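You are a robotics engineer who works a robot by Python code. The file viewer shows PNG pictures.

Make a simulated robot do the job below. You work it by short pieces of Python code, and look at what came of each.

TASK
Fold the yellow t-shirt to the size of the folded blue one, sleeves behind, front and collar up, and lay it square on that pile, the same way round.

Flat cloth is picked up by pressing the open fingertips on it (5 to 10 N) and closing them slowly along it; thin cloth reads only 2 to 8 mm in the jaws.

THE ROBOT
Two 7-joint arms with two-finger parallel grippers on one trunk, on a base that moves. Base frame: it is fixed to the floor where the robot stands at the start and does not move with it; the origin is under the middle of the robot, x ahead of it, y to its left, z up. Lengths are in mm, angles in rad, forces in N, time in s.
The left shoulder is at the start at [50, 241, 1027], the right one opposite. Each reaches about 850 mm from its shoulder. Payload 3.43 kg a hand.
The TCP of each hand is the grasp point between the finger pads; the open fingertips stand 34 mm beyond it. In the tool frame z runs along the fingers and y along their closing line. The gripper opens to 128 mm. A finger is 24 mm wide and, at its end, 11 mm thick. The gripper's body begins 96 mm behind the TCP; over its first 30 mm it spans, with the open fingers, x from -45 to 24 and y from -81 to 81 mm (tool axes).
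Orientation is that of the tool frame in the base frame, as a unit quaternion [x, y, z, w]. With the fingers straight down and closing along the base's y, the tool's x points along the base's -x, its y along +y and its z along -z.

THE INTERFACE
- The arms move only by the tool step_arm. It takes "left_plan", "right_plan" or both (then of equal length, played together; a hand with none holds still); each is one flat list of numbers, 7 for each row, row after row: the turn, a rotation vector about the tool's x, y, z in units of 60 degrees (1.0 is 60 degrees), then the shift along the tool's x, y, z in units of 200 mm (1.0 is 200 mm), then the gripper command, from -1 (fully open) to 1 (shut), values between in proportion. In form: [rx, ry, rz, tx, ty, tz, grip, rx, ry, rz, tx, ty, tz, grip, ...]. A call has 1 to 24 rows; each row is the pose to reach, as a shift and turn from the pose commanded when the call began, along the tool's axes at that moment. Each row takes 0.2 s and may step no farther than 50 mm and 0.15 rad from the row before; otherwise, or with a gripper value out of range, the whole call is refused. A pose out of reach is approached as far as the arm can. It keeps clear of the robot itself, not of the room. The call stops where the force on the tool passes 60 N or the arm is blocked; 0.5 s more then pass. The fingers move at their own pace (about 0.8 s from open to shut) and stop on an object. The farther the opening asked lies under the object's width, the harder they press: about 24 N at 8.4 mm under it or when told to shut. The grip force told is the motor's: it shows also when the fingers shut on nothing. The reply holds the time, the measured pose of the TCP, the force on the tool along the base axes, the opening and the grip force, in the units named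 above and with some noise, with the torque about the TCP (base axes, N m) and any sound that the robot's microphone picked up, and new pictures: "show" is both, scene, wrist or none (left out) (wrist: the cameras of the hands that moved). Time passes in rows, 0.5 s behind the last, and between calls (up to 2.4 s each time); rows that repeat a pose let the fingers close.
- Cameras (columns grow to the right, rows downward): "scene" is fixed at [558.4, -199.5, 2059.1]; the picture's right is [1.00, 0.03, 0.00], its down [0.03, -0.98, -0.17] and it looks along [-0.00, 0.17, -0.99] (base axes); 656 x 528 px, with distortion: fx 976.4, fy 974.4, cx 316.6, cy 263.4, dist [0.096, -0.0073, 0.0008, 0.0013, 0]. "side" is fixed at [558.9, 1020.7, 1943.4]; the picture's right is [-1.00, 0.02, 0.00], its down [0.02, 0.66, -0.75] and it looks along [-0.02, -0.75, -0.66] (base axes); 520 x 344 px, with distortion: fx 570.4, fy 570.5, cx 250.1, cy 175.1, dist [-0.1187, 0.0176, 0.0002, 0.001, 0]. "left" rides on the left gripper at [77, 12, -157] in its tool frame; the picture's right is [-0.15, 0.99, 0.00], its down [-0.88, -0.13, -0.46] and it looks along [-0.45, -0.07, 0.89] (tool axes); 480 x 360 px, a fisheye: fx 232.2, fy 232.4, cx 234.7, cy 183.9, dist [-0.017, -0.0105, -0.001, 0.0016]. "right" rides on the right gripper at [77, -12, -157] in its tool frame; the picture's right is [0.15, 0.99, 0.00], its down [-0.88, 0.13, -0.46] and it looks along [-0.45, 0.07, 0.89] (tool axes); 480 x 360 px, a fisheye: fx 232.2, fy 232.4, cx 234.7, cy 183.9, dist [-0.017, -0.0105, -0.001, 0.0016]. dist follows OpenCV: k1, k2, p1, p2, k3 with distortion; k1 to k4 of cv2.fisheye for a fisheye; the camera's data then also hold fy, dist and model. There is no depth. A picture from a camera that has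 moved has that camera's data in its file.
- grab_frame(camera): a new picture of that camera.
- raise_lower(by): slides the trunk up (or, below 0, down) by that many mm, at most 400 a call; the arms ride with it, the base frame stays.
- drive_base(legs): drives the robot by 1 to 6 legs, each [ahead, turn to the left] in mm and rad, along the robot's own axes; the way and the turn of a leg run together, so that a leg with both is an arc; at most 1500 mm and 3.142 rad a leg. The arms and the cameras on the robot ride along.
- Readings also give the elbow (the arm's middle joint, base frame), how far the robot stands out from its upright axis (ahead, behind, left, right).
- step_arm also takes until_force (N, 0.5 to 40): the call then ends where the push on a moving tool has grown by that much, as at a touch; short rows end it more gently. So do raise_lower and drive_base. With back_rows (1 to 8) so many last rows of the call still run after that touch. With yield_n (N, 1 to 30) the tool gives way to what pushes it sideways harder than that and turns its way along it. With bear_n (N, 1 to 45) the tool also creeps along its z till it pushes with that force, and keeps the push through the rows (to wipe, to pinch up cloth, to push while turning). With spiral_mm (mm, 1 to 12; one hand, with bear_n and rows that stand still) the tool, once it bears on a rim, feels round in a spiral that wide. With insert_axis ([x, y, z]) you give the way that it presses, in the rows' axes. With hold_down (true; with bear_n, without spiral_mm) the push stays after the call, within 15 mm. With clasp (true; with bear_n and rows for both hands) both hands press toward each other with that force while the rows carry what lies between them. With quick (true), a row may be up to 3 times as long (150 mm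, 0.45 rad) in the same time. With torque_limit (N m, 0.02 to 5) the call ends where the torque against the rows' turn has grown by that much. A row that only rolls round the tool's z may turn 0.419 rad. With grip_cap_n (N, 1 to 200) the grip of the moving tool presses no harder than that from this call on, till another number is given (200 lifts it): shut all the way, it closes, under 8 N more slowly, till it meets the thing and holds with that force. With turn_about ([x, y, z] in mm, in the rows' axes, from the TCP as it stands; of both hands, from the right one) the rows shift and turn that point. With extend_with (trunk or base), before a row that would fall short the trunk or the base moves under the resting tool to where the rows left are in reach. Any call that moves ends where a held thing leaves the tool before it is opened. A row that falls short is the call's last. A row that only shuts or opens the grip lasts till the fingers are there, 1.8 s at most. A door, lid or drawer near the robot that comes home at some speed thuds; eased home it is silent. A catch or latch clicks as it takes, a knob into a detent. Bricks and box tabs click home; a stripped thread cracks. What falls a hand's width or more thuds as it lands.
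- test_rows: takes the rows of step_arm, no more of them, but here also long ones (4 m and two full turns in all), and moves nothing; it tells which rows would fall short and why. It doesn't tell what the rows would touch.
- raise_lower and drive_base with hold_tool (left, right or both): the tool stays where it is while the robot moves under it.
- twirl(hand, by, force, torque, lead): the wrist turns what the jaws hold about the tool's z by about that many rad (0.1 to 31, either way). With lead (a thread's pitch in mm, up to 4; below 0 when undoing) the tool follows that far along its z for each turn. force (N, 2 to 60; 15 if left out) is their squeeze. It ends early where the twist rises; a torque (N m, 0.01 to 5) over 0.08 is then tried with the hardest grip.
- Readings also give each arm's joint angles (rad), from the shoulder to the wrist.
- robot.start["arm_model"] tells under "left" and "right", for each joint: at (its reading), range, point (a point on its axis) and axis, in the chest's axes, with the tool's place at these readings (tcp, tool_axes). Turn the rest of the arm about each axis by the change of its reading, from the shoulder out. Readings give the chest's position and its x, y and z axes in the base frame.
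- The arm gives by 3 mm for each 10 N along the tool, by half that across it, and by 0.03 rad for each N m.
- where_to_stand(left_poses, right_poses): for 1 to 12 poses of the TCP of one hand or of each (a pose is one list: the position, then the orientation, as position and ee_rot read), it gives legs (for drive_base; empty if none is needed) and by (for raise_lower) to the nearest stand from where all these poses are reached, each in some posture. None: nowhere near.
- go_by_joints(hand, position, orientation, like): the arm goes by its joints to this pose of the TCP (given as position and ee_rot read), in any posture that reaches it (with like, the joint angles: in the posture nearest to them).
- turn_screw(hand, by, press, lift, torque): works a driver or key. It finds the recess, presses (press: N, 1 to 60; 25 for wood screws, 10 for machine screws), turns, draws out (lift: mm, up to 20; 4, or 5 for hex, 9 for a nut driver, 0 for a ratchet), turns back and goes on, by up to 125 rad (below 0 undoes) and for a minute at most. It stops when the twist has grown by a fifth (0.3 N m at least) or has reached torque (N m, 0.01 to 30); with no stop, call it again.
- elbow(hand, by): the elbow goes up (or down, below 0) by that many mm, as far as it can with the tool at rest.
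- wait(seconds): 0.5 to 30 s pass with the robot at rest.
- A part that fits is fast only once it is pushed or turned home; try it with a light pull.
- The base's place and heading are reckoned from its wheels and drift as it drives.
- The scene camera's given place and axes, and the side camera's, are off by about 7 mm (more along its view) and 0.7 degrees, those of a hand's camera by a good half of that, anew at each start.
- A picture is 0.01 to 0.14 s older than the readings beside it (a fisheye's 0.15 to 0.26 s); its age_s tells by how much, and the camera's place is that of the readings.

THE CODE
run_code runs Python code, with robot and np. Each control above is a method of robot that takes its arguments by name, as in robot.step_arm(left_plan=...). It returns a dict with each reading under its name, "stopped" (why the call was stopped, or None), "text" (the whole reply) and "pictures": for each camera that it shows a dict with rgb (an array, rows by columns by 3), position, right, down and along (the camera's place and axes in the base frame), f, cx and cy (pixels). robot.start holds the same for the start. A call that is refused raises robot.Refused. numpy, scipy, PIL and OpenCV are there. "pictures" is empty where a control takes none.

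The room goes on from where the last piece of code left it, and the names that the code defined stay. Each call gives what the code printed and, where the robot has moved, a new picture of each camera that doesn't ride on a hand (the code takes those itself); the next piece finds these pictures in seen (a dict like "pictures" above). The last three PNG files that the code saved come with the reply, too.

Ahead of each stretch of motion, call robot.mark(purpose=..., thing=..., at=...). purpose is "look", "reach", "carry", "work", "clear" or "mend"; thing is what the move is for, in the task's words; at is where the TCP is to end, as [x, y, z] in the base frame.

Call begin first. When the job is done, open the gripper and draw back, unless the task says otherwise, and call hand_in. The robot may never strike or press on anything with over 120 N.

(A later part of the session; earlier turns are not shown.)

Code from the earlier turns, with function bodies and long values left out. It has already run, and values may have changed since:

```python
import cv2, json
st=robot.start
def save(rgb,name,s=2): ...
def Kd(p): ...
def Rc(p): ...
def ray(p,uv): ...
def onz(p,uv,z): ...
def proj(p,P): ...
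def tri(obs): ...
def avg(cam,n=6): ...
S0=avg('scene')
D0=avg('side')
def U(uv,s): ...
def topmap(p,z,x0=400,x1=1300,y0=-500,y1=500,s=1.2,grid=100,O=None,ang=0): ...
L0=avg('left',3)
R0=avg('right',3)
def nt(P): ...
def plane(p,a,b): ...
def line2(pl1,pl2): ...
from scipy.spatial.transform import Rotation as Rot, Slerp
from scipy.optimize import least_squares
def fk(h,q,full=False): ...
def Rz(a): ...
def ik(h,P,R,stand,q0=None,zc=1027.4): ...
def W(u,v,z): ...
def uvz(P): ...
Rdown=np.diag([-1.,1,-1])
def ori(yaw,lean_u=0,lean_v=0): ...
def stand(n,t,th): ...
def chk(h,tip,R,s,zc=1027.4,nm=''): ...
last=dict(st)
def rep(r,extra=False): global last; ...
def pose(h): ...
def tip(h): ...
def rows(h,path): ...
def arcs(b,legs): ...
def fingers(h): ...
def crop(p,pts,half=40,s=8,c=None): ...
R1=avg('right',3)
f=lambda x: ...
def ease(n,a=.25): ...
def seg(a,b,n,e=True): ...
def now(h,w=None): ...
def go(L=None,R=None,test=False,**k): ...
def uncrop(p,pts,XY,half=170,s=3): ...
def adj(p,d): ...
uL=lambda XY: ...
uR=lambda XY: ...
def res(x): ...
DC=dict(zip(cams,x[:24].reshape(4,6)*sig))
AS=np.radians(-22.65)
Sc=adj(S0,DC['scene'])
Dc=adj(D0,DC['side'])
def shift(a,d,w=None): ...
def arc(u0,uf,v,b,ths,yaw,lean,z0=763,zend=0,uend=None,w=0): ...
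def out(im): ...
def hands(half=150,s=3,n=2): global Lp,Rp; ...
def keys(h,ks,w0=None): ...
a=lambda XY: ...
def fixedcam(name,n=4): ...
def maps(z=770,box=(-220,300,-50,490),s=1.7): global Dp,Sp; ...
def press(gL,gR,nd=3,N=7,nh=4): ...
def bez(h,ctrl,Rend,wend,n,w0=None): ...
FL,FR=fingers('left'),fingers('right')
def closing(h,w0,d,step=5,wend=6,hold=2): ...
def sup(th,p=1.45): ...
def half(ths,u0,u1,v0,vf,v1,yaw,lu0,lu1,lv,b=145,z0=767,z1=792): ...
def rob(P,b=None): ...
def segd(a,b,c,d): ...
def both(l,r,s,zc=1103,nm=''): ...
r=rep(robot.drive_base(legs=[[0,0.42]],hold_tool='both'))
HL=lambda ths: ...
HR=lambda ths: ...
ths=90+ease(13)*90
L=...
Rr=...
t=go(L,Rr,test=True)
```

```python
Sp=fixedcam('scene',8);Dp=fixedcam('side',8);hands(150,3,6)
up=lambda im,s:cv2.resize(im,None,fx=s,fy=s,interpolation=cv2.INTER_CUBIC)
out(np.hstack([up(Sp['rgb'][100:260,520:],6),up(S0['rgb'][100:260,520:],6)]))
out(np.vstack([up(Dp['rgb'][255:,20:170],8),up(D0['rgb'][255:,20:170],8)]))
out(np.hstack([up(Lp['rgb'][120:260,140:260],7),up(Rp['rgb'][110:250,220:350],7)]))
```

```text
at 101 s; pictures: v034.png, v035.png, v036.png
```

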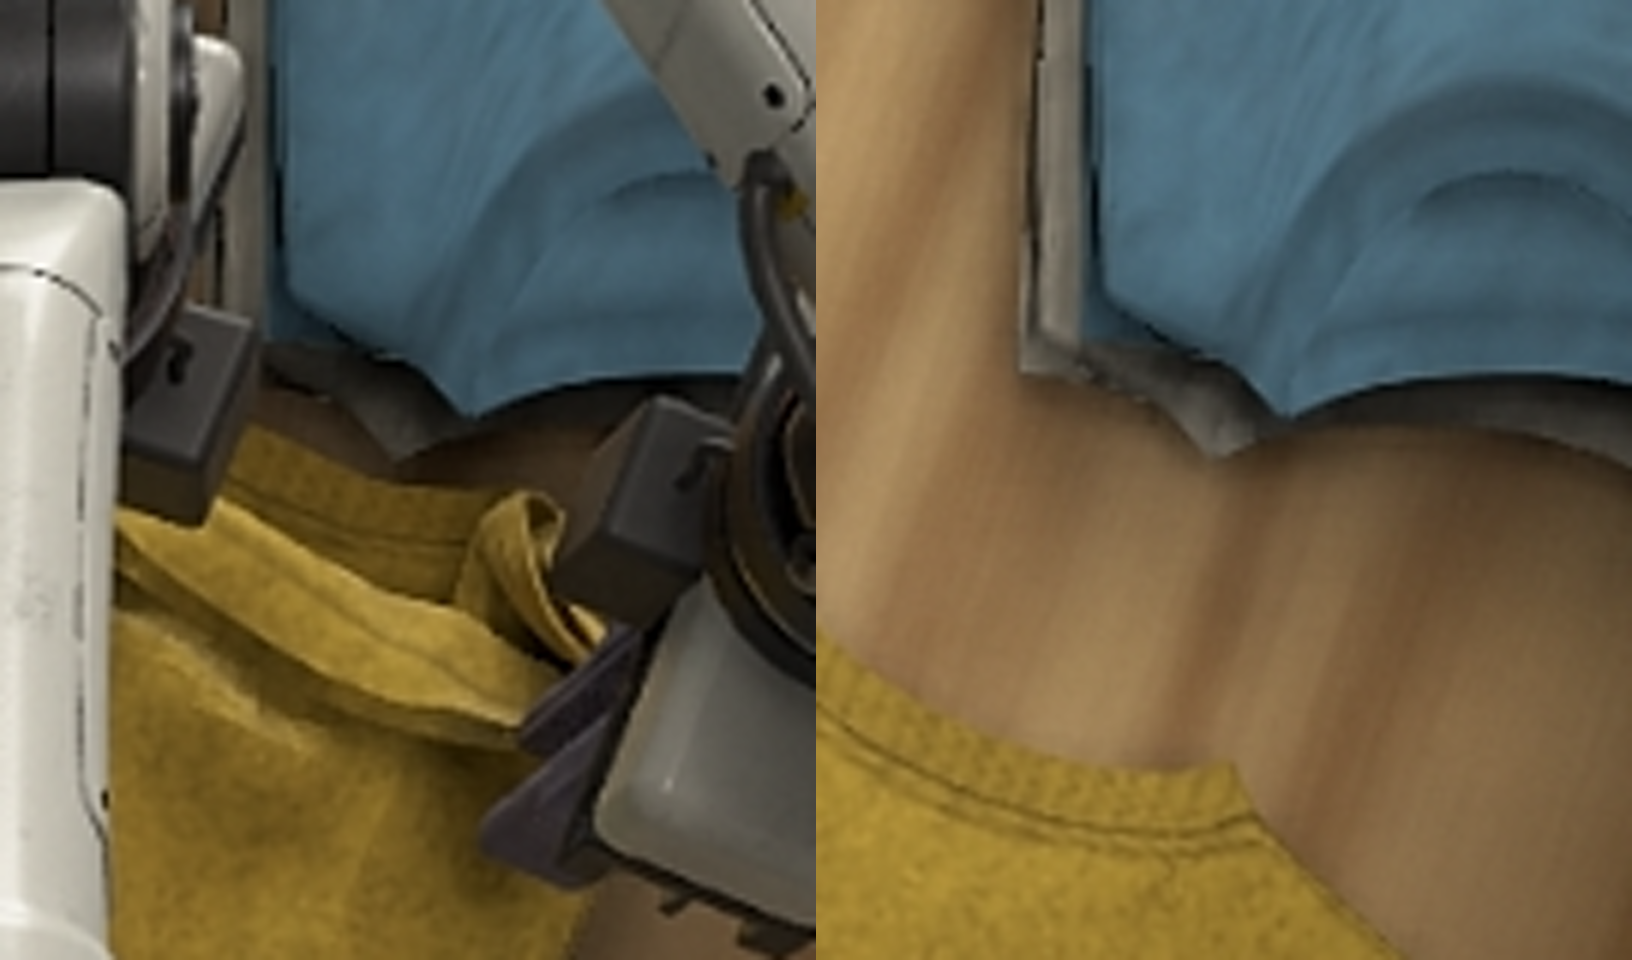

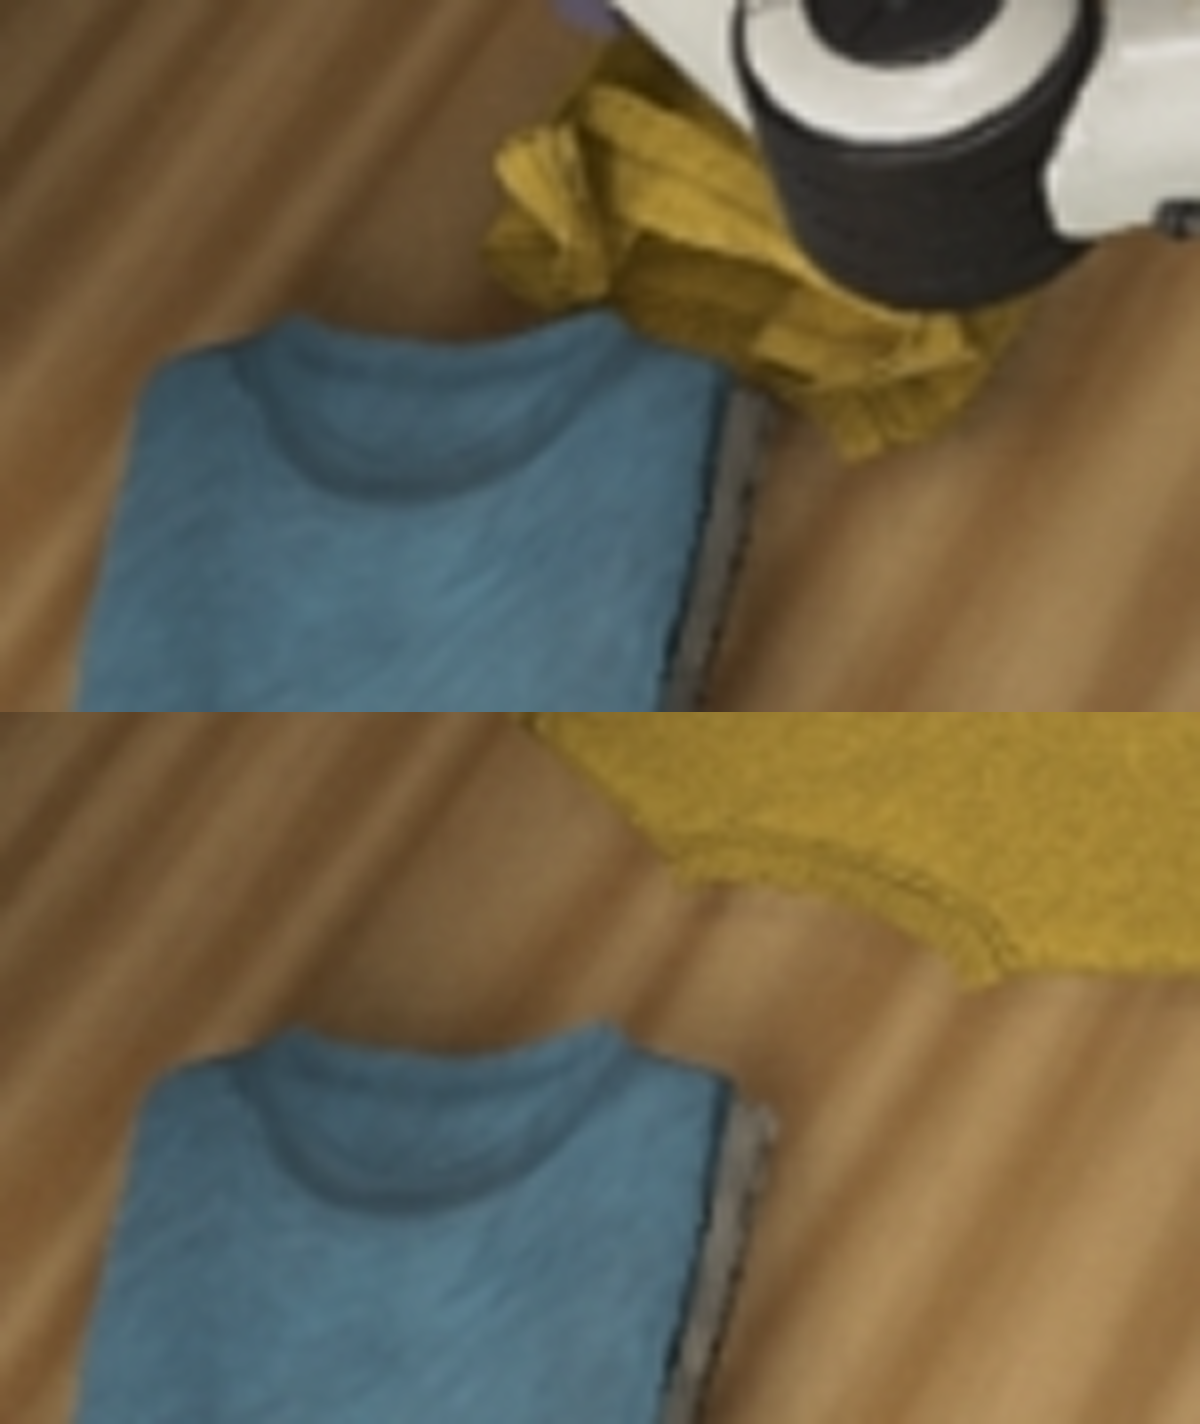

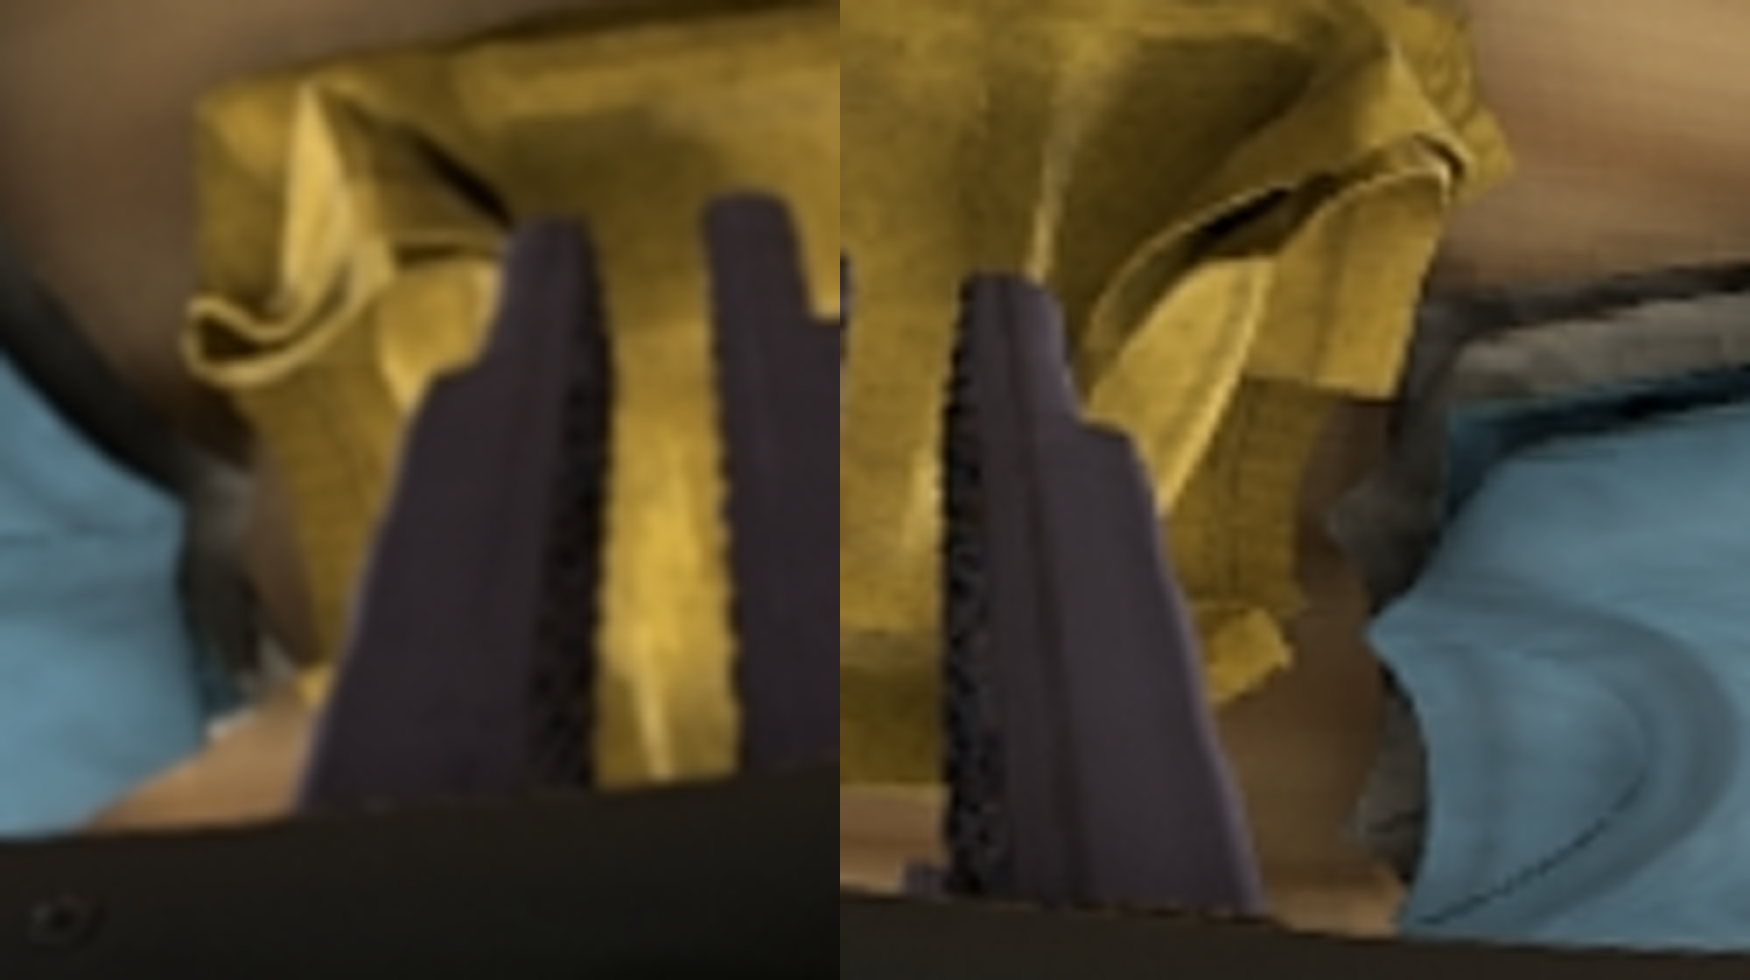

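```python
sp=lambda pts,z:uvz(onz(Sp,U(pts,6)+[520,100],z))
print('tail low edge',sp([(120,580),(250,670),(330,715),(430,738),(520,750)],795))
print('tail up edge',sp([(120,540),(250,635),(400,703),(520,725)],800))
print('crease',sp([(220,500),(330,565),(460,605)],785))
print('pile',sp([(400,462)],772),sp([(470,415)],792),sp([(600,425)],775))
print('flap tip',uvz(tri([(Sp,U((535,495),6)+[520,100]),(Lp,U((190,320),7)+[140,120])])[0]), tri([(Sp,U((535,495),6)+[520,100]),(Lp,U((190,320),7)+[140,120])])[1])
print('hand cams collar', uvz(onz(Rp,U((1515-840,165),7)+[220,110],765)),uvz(onz(Rp,U((1365-840,638),7)+[220,110],792)),uvz(onz(Lp,U((185,505),7)+[140,120],792)))
pinR=(W(-28,385,775),ori(0,-20,0),50)
L=keys('left',[((W(45,415,818),ori(180,6,4),12),3,False),((W(40,412,783),ori(180,6,4),12),3,False),((W(40,492,781),ori(180,6,4),12),8,False),((W(42,495,830),ori(180,6,4),12),3,False)],13)
Rr=keys('right',[((W(-30,388,810),ori(0,-20,0),50),3,False),(pinR,3,False),(pinR,11,False)],13)
go(L,Rr,test=True)
```

```text
tail low edge [[-25.7 452.4 795. ]
 [  7.8 444.7 795. ]
 [ 27.4 442.2 795. ]
 [ 49.1 446.  795. ]
 [ 67.9 451.2 795. ]]
tail up edge [[-29.6 459.3 800. ]
 [  4.2 450.5 800. ]
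 [ 39.5 449.2 800. ]
 [ 65.  454.9 800. ]]
crease [[-11.1 481.6 785. ]
 [ 16.5 477.3 785. ]
 [ 45.9 480.1 785. ]]
pile [[ 23.9 510.2 772. ]] [[ 31.1 519.1 792. ]] [[ 60.9 534.7 775. ]]
flap tip [[ 56.2 519.9 759.6]] [0.4, 0.4]
hand cams collar [[-54.7 527.5 765. ]] [[ 30.6 522.6 792. ]] [[ 36.4 520.2 792. ]]
every row is in reach
at 101 s; pictures: scene, side
```

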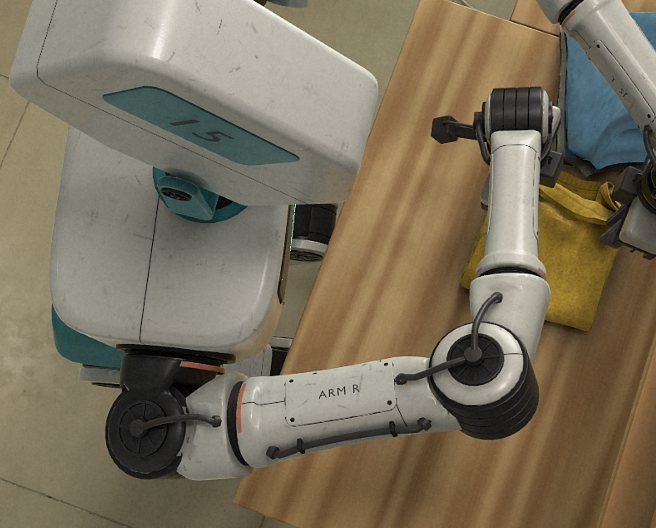

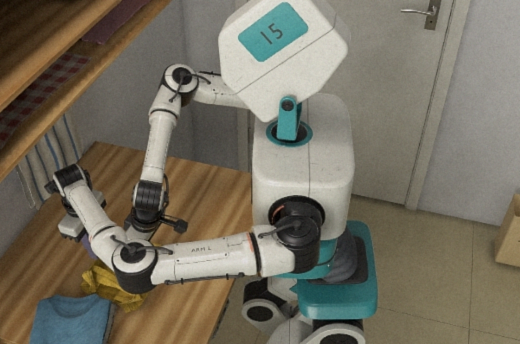

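```python
robot.mark(purpose='mend',thing='yellow t-shirt (pin it and turn the hem flat)',at=W(54,498,816).tolist())
L=keys('left',[((W(54,418,820),ori(180,6,4),12),3,False),((W(50,414,790),ori(180,6,4),12),3,False)],13)
Rr=keys('right',[((W(-28,385,812),ori(0,-20,0),50),3,False),((W(-25,380,777),ori(0,-20,0),50),3,False)],13)
go(L,Rr)
r=go(None,[now('right',50)]*5,bear_n=5,hold_down=True)
if last['right_ft_force'][2]>2.5:
    L=keys('left',[((W(50,418,782),ori(180,6,4),12),1,False),((W(50,497,781),ori(180,6,4),12),8,False),((W(54,500,830),ori(180,6,4),12),3,False)],12)
    go(L)
hands(150,3);maps(780,(-170,200,250,620),2.4)
```

```text
t 102.5 stopped None base [378.5, 54.8, -0.088] chest z 1103.1
  left tip uvz [ 50.2 414.3 789.4] F [-2.3, -0.8, 1.1] w 13.7 gf 0.1 q [1.468, 0.223, -1.552, 1.161, -1.541, 1.564, 0.625] elb [758.0, 312.0, 1072.0]
  right tip uvz [-25.  379.6 776.7] F [-0.3, -0.5, 2.0] w 50.0 gf 0.2 q [1.864, -0.101, -2.077, 1.693, -1.651, 1.178, -1.028] elb [709.0, -169.0, 1182.0]
t 104.0 stopped None base [378.5, 54.8, -0.088] chest z 1103.1
  left tip uvz [ 50.4 414.2 789.9] F [-2.3, -0.9, 1.1] w 13.7 gf 0.1 q [1.47, 0.223, -1.552, 1.161, -1.541, 1.564, 0.625] elb [758.0, 312.0, 1072.0]
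  right tip uvz [-24.6 379.6 774.4] F [-0.4, -0.4, 2.5] w 50.0 gf 0.1 q [1.859, -0.101, -2.08, 1.691, -1.656, 1.173, -1.026] elb [709.0, -169.0, 1181.0]
at 104 s; pictures: scene, side, v037.png, v038.png
```

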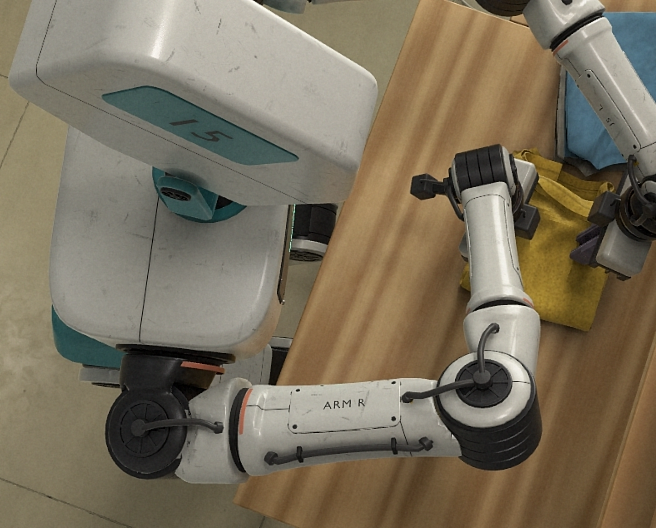

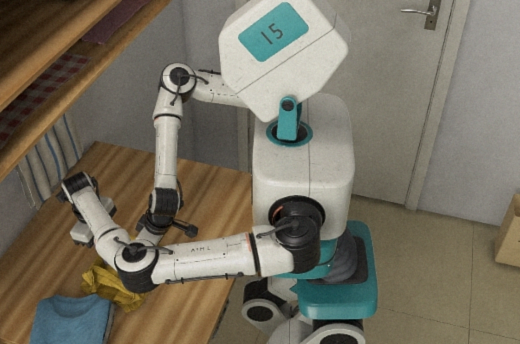

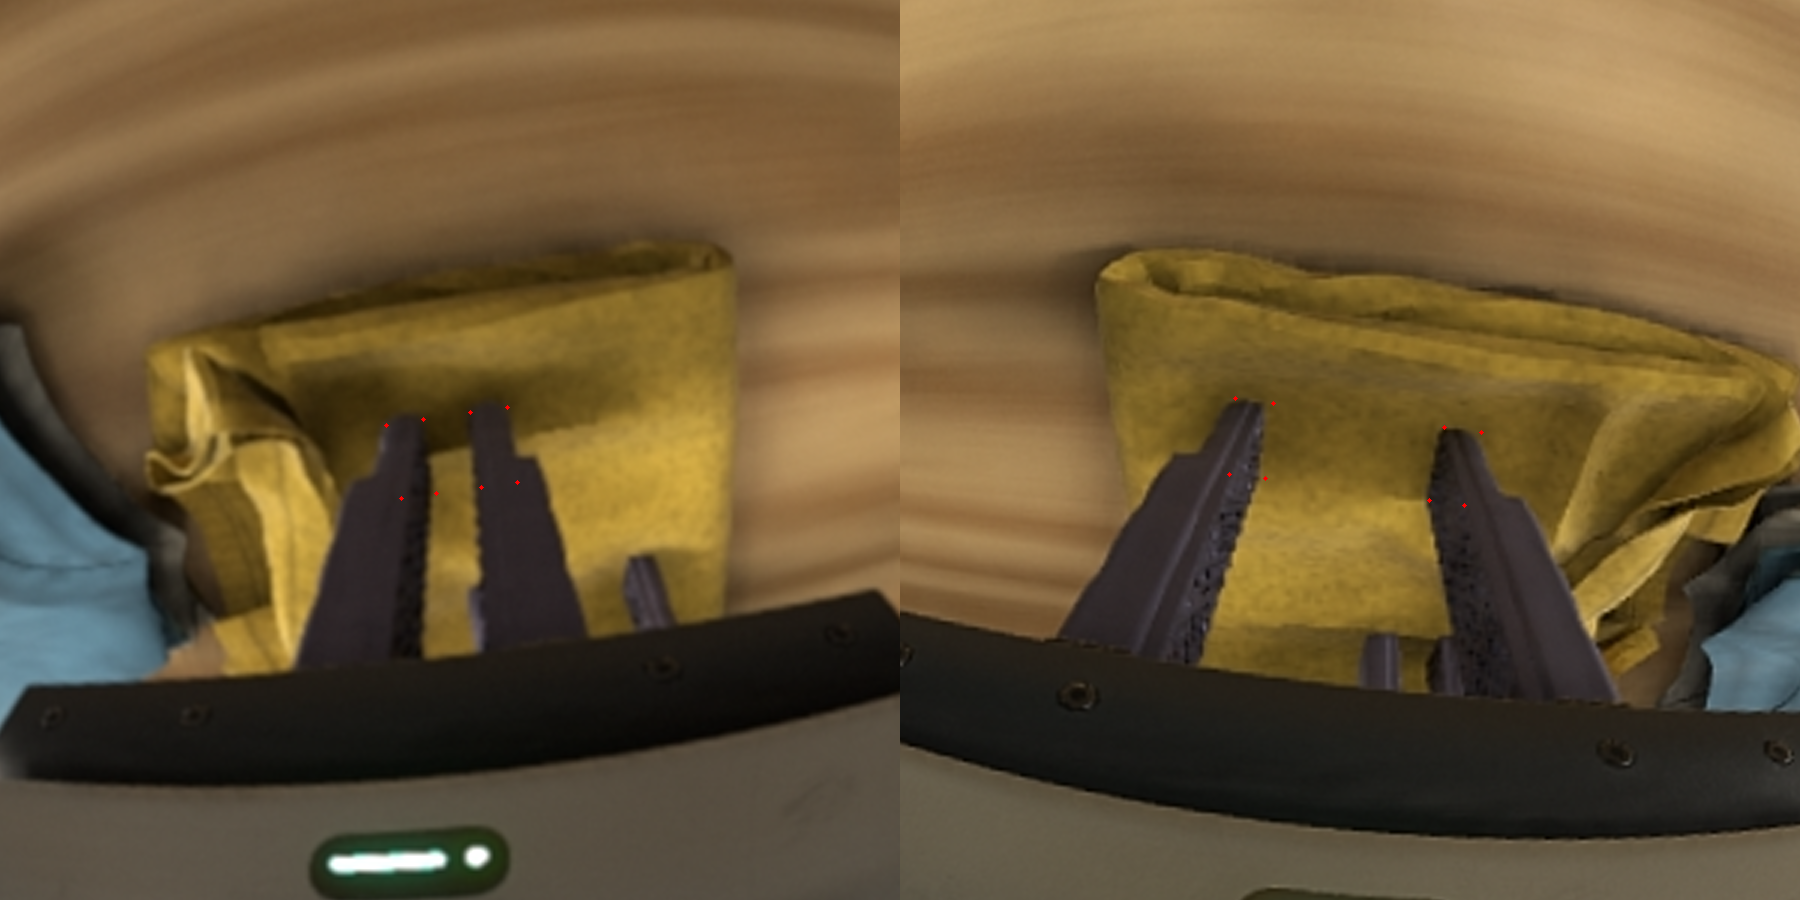

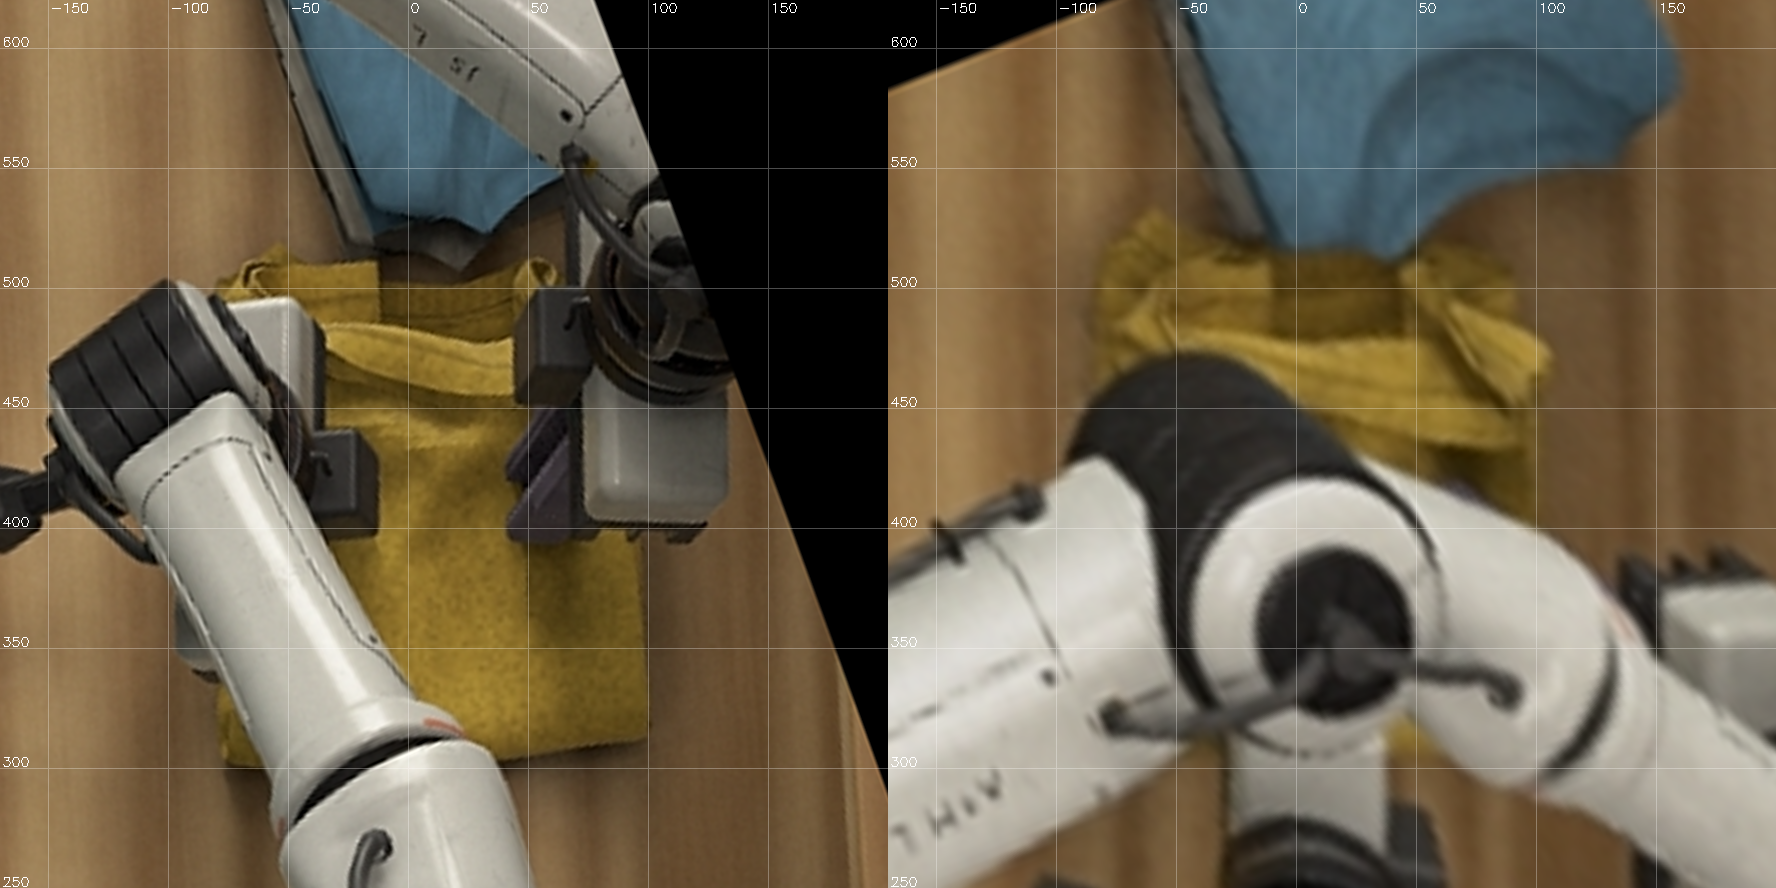

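```python
L=keys('left',[((W(50,420,784),ori(180,6,4),12),1,False),((W(50,497,782),ori(180,6,4),12),8,False),((W(56,500,832),ori(180,6,4),12),3,False)],12)
go(L)
hands(150,3);maps(780,(-170,200,250,620),2.4)
```

```text
t 107.1 stopped None base [378.5, 54.8, -0.088] chest z 1103.1
  left tip uvz [ 56.  499.8 832.3] F [-1.4, -0.9, 0.6] w 12.3 gf 0.1 q [1.541, 0.346, -1.524, 1.096, -1.506, 1.658, 0.447] elb [754.0, 349.0, 1095.0]
  right tip uvz [-24.3 380.2 773.9] F [-1.0, -1.7, 4.8] w 49.8 gf 0.0 q [1.857, -0.101, -2.08, 1.686, -1.656, 1.173, -1.03] elb [709.0, -168.0, 1180.0]
at 109 s; pictures: scene, side, v039.png, v040.png
```

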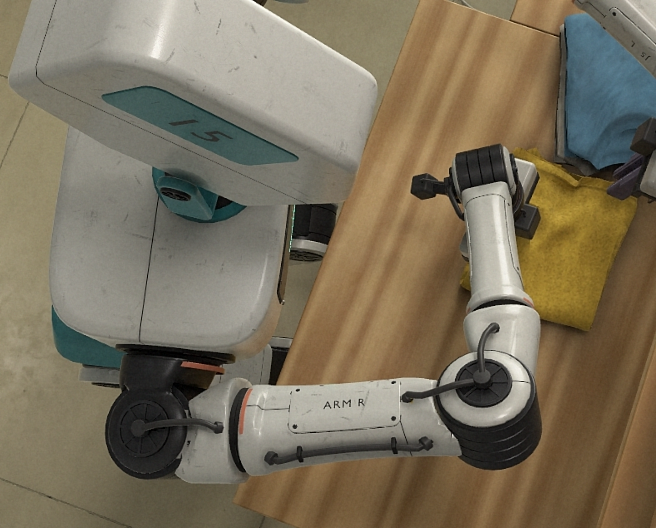

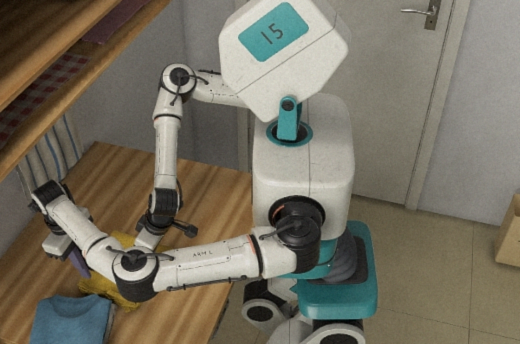

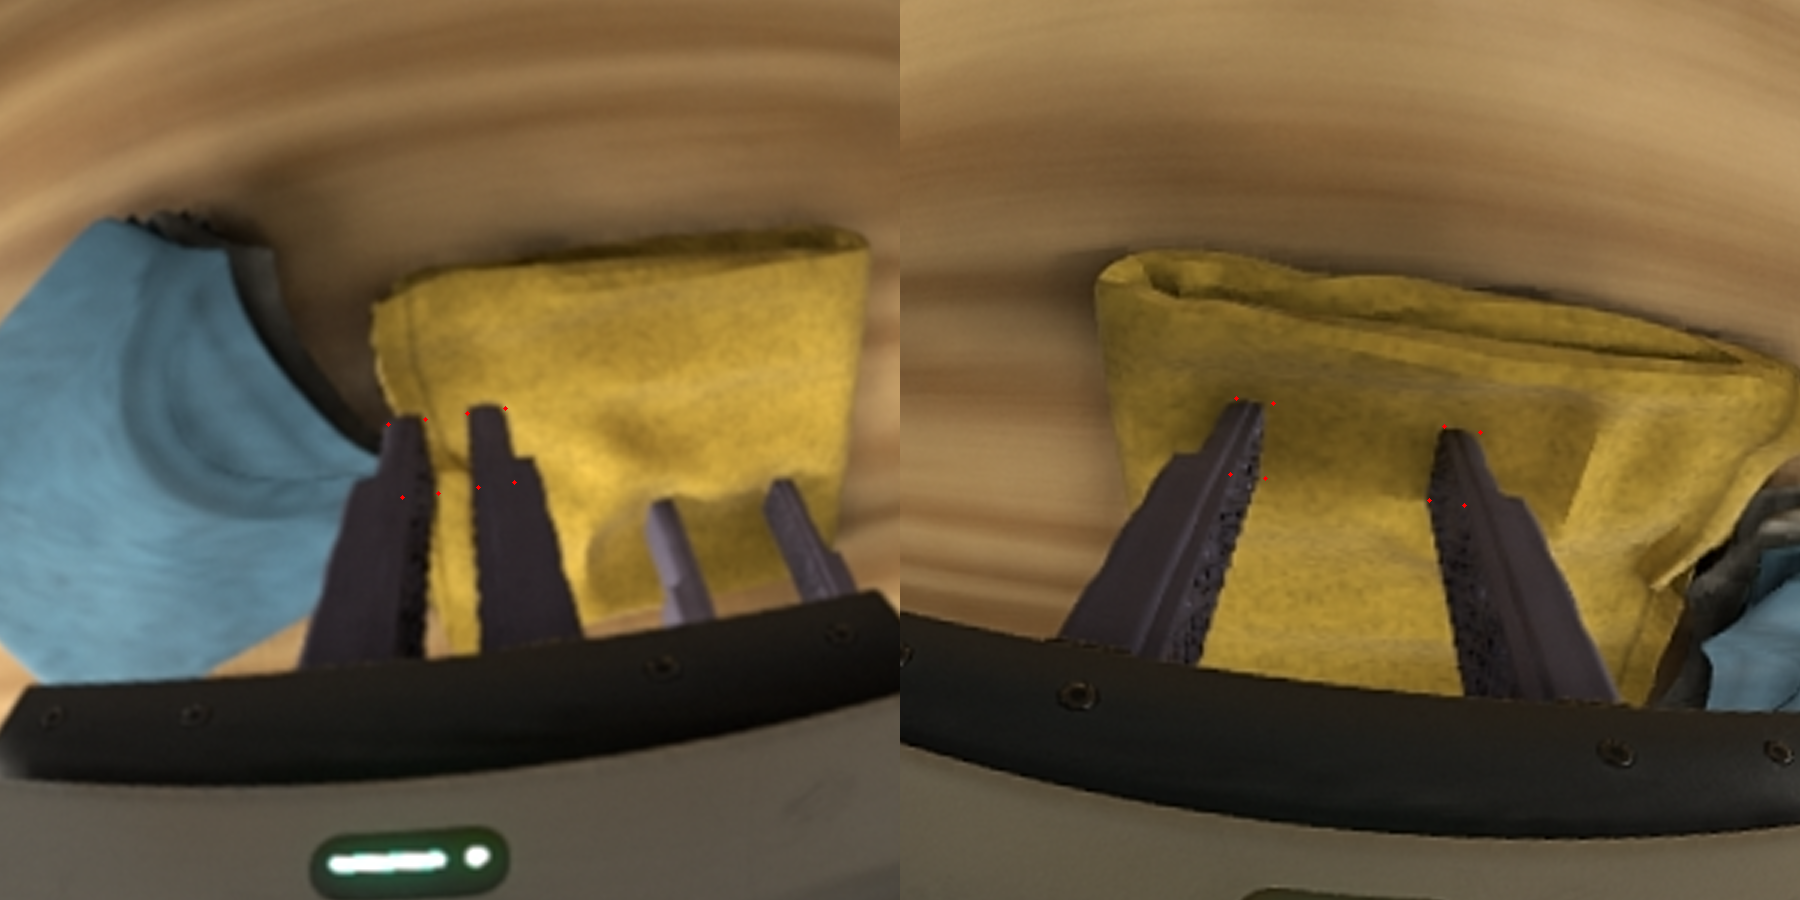

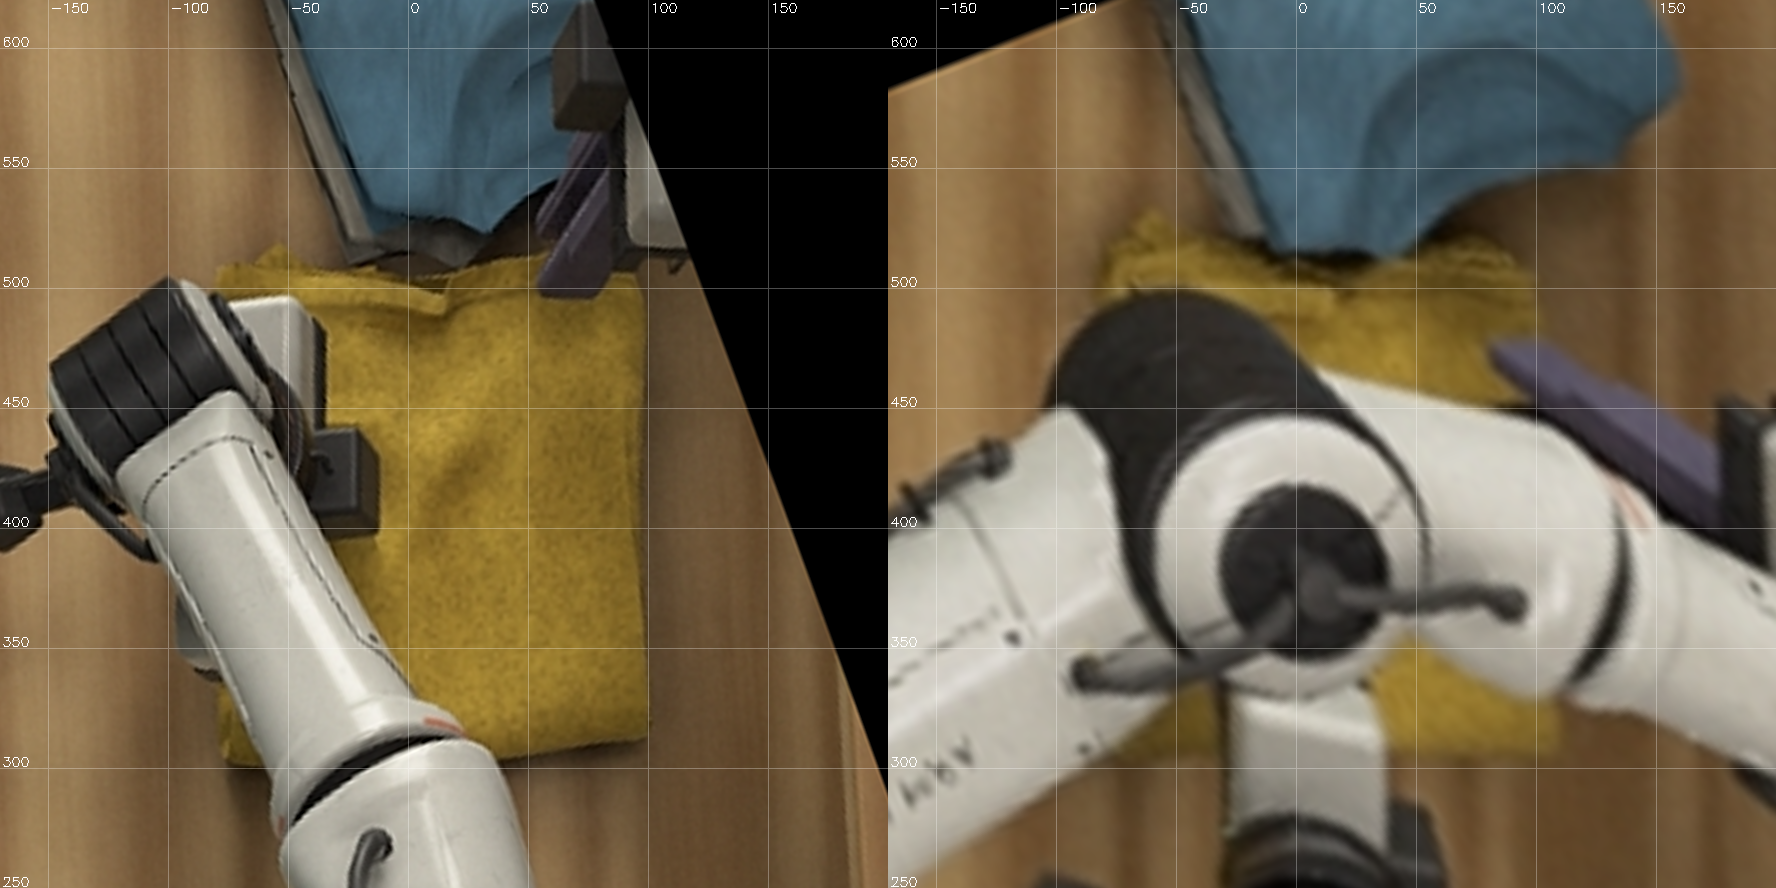

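```python
def oria(ang,yaw,lx=0,ly=0):
    ex,ey=Rz(ang)[:,0],Rz(ang)[:,1]
    return Rot.from_rotvec(np.radians(lx)*ey-np.radians(ly)*ex).as_matrix()@Rz(ang+np.radians(yaw))@Rdown
def pair(c,ang,lx=(-4,-12),ly=(0,0),half=66.5):
    ex=Rz(ang)[:,0];c=np.array(c,float)
    return (c+half*ex,oria(ang,180,lx[0],ly[0])),(c-half*ex,oria(ang,0,lx[1],ly[1]))
AP=np.radians(1)
stages={'G ':pair(W(12,322,770),AS+.05),'H1':pair(W(12,470,985),AS+.05,(-6,-14),(35,30)),'H2':pair((971,205,1000),AP,(-8,-16),(35,30)),'M ':pair((970,300,900),AP,(-8,-16),(25,20)),'E ':pair((969,362,818),AP,(-6,-14),(20,12))}
for n_,t_,th in[(335,345,0),(335,345,10),(335,345,20),(335,345,28)]:
    print(n_,t_,th)
    for k,(l,r) in stages.items(): both(l,r,stand(n_,t_,th),nm=' '+k)
print('leg',nt(onz(adj(R1,DC['right']),uncrop(R1,proj(R1,[[0,0,0]])*0+np.array([R1['position']+200*np.array(R1['along'])]) if False else FR*0+R1['position']+200*np.array(R1['along']),[(0,0)]),0)) if False else '')
out(cv2.resize(R1['rgb'],None,fx=3,fy=3,interpolation=cv2.INTER_CUBIC))
```

```text
335 345 0
 G  l e0 d566 q[1.7, -0.3, -2.1, 0.9, -1.2, 1.2, 1.1] | r e0 d326 q[1.9, 0.4, -2.2, 2.1, -1.8, 1.0, -1.4] gap 145 camx 244 wz 1039
 H1 l e0 d470 q[2.0, 0.6, -1.9, 1.5, -0.8, 1.1, 0.7] | r e6 d523 q[2.1, -0.4, -1.7, 1.2, -1.3, 2.0, -1.7] gap 136 camx 253 wz 1213
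 H2 l e0 d469 q[2.1, 0.9, -2.0, 1.5, -1.0, 1.0, 0.9] | r e36 d528 q[2.0, -0.4, -1.6, 1.2, -1.6, 1.8, -2.0] gap 183 camx 285 wz 1230
 M  l e0 d449 q[2.0, 1.0, -2.1, 1.6, -1.1, 1.0, 0.8] | r e66 d510 q[1.7, -0.4, -1.6, 1.3, -1.8, 1.6, -1.9] gap 190 camx 261 wz 1150
 E  l e0 d457 q[1.9, 1.1, -2.1, 1.6, -1.2, 1.0, 0.7] | r e84 d510 q[1.5, -0.4, -1.6, 1.3, -2.0, 1.4, -1.9] gap 197 camx 253 wz 1071
335 345 10
 G  l e19 d575 q[1.4, -0.4, -1.6, 0.8, -1.8, 1.4, 1.0] | r e0 d286 q[2.0, 0.6, -2.3, 2.3, -1.9, 1.1, -1.2] gap 135 camx 225 wz 1039
 H1 l e0 d512 q[1.9, 0.4, -1.8, 1.3, -0.8, 1.1, 0.6] | r e0 d499 q[2.1, -0.2, -1.8, 1.4, -1.2, 1.9, -1.5] gap 116 camx 275 wz 1211
 H2 l e0 d509 q[2.0, 0.6, -1.9, 1.3, -0.9, 1.0, 0.8] | r e0 d545 q[2.1, -0.4, -1.8, 1.1, -1.5, 1.9, -2.0] gap 134 camx 309 wz 1224
 M  l e0 d489 q[1.9, 0.7, -2.0, 1.4, -1.0, 1.0, 0.7] | r e28 d531 q[1.7, -0.4, -1.6, 1.2, -1.8, 1.7, -1.8] gap 166 camx 298 wz 1148
 E  l e0 d495 q[1.8, 0.8, -2.1, 1.4, -1.1, 1.0, 0.6] | r e46 d531 q[1.5, -0.4, -1.6, 1.2, -2.0, 1.5, -1.8] gap 184 camx 296 wz 1076
335 345 20
 G  l e60 d555 q[1.4, -0.4, -1.6, 1.0, -1.8, 1.3, 1.0] | r e0 d244 q[2.0, 0.8, -2.4, 2.5, -1.9, 1.1, -1.1] gap 134 camx 199 wz 1034
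 H1 l e0 d554 q[1.8, 0.1, -1.7, 1.0, -0.8, 1.2, 0.5] | r e0 d464 q[2.1, 0.0, -1.8, 1.5, -1.1, 1.9, -1.4] gap 97 camx 289 wz 1211
 H2 l e0 d551 q[1.9, 0.3, -1.8, 1.0, -0.9, 1.1, 0.6] | r e0 d511 q[2.2, -0.2, -1.9, 1.3, -1.3, 1.8, -1.9] gap 121 camx 325 wz 1224
 M  l e0 d531 q[1.8, 0.4, -1.9, 1.2, -1.0, 1.1, 0.6] | r e0 d536 q[2.0, -0.3, -1.9, 1.1, -1.3, 1.6, -1.8] gap 117 camx 325 wz 1143
 E  l e0 d536 q[1.7, 0.5, -2.0, 1.1, -1.0, 1.1, 0.5] | r e6 d552 q[1.5, -0.4, -1.6, 1.0, -1.9, 1.7, -1.8] gap 129 camx 330 wz 1075
335 345 28
 G  l e92 d539 q[1.3, -0.4, -1.6, 1.1, -1.9, 1.2, 1.0] | r e20 d241 q[2.1, 0.9, -2.5, 2.5, -1.9, 1.1, -1.1] gap 108 camx 174 wz 1033
 H1 l e0 d587 q[1.8, -0.2, -1.6, 0.7, -0.8, 1.3, 0.3] | r e0 d435 q[2.1, 0.2, -1.9, 1.7, -1.1, 1.9, -1.3] gap 77 camx 293 wz 1211
 H2 l e0 d584 q[1.8, 0.0, -1.7, 0.7, -0.8, 1.2, 0.5] | r e0 d482 q[2.2, 0.0, -1.9, 1.5, -1.3, 1.8, -1.8] gap 102 camx 330 wz 1224
 M  l e0 d565 q[1.8, 0.2, -1.8, 0.9, -1.0, 1.2, 0.5] | r e0 d508 q[2.0, -0.2, -2.0, 1.3, -1.3, 1.6, -1.7] gap 100 camx 340 wz 1143
 E  l e0 d570 q[1.6, 0.2, -1.9, 0.9, -1.0, 1.1, 0.4] | r e0 d533 q[1.8, -0.3, -2.0, 1.2, -1.4, 1.4, -1.6] gap 102 camx 350 wz 1074
leg
at 109 s; pictures: v041.png
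```

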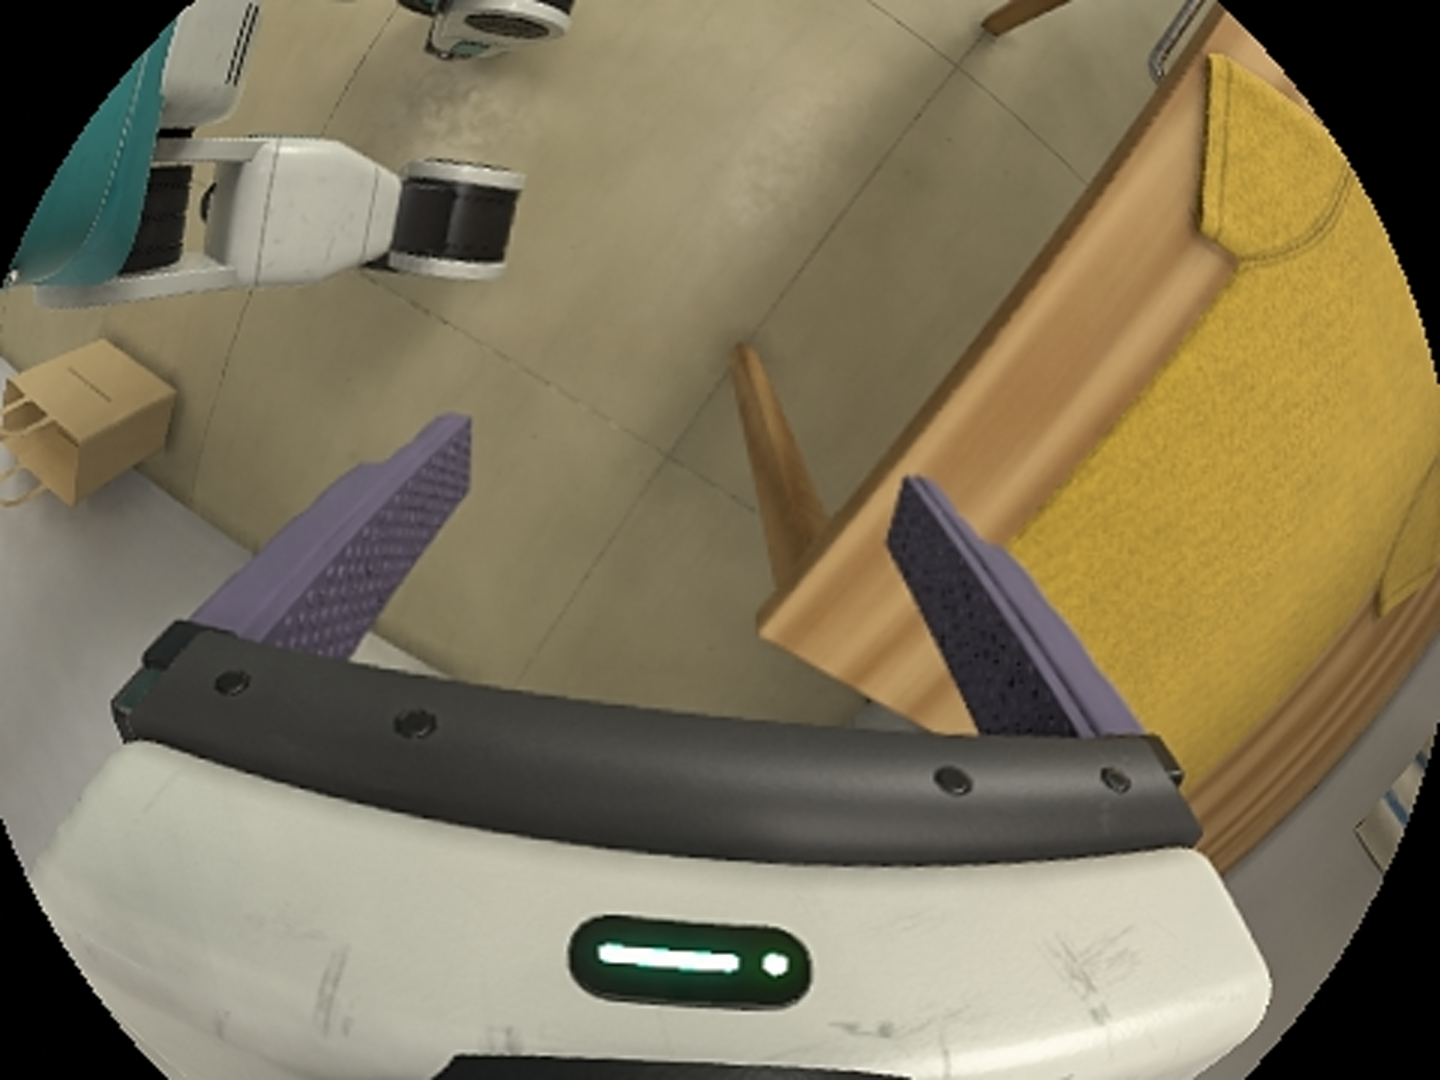

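```python
R1c=adj(R1,DC['right']);L0c=adj(L0,DC['left']);R0c=adj(R0,DC['right'])
print('leg foot',nt(onz(R1c,U([(990,28),(742,347)],3),0)),nt(onz(L0c,U((905,470),3),0)))
for z in(0,30,300,700): print('metal z',z,nt(onz(R1c,U([(1155,72),(1195,0)],3),z)).round().tolist(),nt(onz(Dc,U([(686,900),(645,1005)],3),z)).round().tolist(),nt(onz(L0c,U([(793,675)],3),z)).round().tolist())
b0=np.array(st['robot x, y, heading'])
for z in(380,420,460): print('knee z',z,rob(onz(R1c,U([(525,175),(505,275)],3),z),b0).round().tolist(),rob(onz(Sc,[(110,213),(112,277)],z),b0).round().tolist())
print('table left end',nt(onz(Sc,U([(890,0),(1020,42),(1115,73)],2),762)))
ps=plane(Sc,U((1312,680),2),U((1185,1056),2))
for nm,a_,b_ in[('low-bottom',U((0,912),5),U((862,0),5))]: print(nm,line2(ps,plane(Dc,a_,b_)))
```

```text
leg foot [[544.8 591.3   0. ]
 [533.9 -94.9   0. ]] [[542.6 595.    0. ]]
metal z 0 [[816.0, 782.0, 0.0], [802.0, 1013.0, 0.0]] [[701.0, -167.0, 0.0], [700.0, 8.0, 0.0]] [[1032.0, 497.0, 0.0]]
metal z 30 [[803.0, 761.0, 30.0], [790.0, 986.0, 30.0]] [[694.0, -146.0, 30.0], [692.0, 25.0, 30.0]] [[1010.0, 488.0, 30.0]]
metal z 300 [[691.0, 571.0, 300.0], [682.0, 737.0, 300.0]] [[625.0, 36.0, 300.0], [624.0, 184.0, 300.0]] [[814.0, 410.0, 300.0]]
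metal z 700 [[526.0, 289.0, 700.0], [521.0, 369.0, 700.0]] [[524.0, 307.0, 700.0], [523.0, 418.0, 700.0]] [[524.0, 293.0, 700.0]]
knee z 380 [[185.0, -82.0, 380.0], [188.0, -186.0, 380.0]] [[181.0, 185.0, 380.0], [190.0, 71.0, 380.0]]
knee z 420 [[196.0, -83.0, 420.0], [198.0, -181.0, 420.0]] [[190.0, 176.0, 420.0], [199.0, 64.0, 420.0]]
knee z 460 [[206.0, -84.0, 460.0], [208.0, -175.0, 460.0]] [[199.0, 167.0, 460.0], [208.0, 58.0, 460.0]]
table left end [[551.4 625.8 762. ]
 [647.1 625.9 762. ]
 [716.3 625.4 762. ]]
low-bottom [[ 793.7 -100.  1321.2]
 [ 809.2  200.  1307.9]
 [ 824.8  500.  1294.6]]
at 109 s; pictures: none, as the robot has not moved
```

```python
P3=np.array(stand(336,357,-4));b=np.array(last['robot x, y, heading'])
gl,gr=pair(W(12,322,850),AS+.05,(-5,-11))
def torel(g):
    Rr_=Rz(b[2]-P3[2]);return (Rr_@(g[0]-[P3[0],P3[1],0])+[b[0],b[1],0],Rr_@g[1])
l,r_=torel(gl),torel(gr);print(uvz(l[0]),uvz(r_[0]))
L=bez('left',[tip('left')+[0,0,35]],l[1],32,14,12);
def bez2(h,ctrl,g,w,n,w0): return bez(h,list(ctrl)+[g[0]],g[1],w,n,w0)
L=bez2('left',[tip('left')+[0,0,30]],l,32,14,12)
Rr=bez2('right',[tip('right')+[0,0,80],tip('right')+[0,0,90]],r_,32,14,50)
t=go(L,Rr,test=True)
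f=lambda x:(arcs(b,[(0,x[0]),(x[1],0),(45,x[2])])-P3)*[1,1,300]
x=least_squares(f,[-1.4,-200,1.1]).x;legs=[[0.,float(x[0])],[float(x[1]),0.],[45.,float(x[2])]];print(legs,f(x))
for i in(1,2,3): p=arcs(b,legs[:i]);print(nt([p[0],p[1],0]),np.degrees(p[2]+.3236))
```

```text
[[ 93.5 302.8 850. ]] [[-31.2 256.5 850. ]]
every row is in reach
[[0.0, -1.6368872481749832], [-215.7467599513184, 0.0], [45.0, 1.3314740780952101]] [-0. -0.  0.]
[[341.4 172.3   0. ]] -80.28784520592771
[[305.  384.9   0. ]] -80.28784520592771
[[335.9 356.9   0. ]] -3.999999999999999
at 109 s; pictures: scene, side
```

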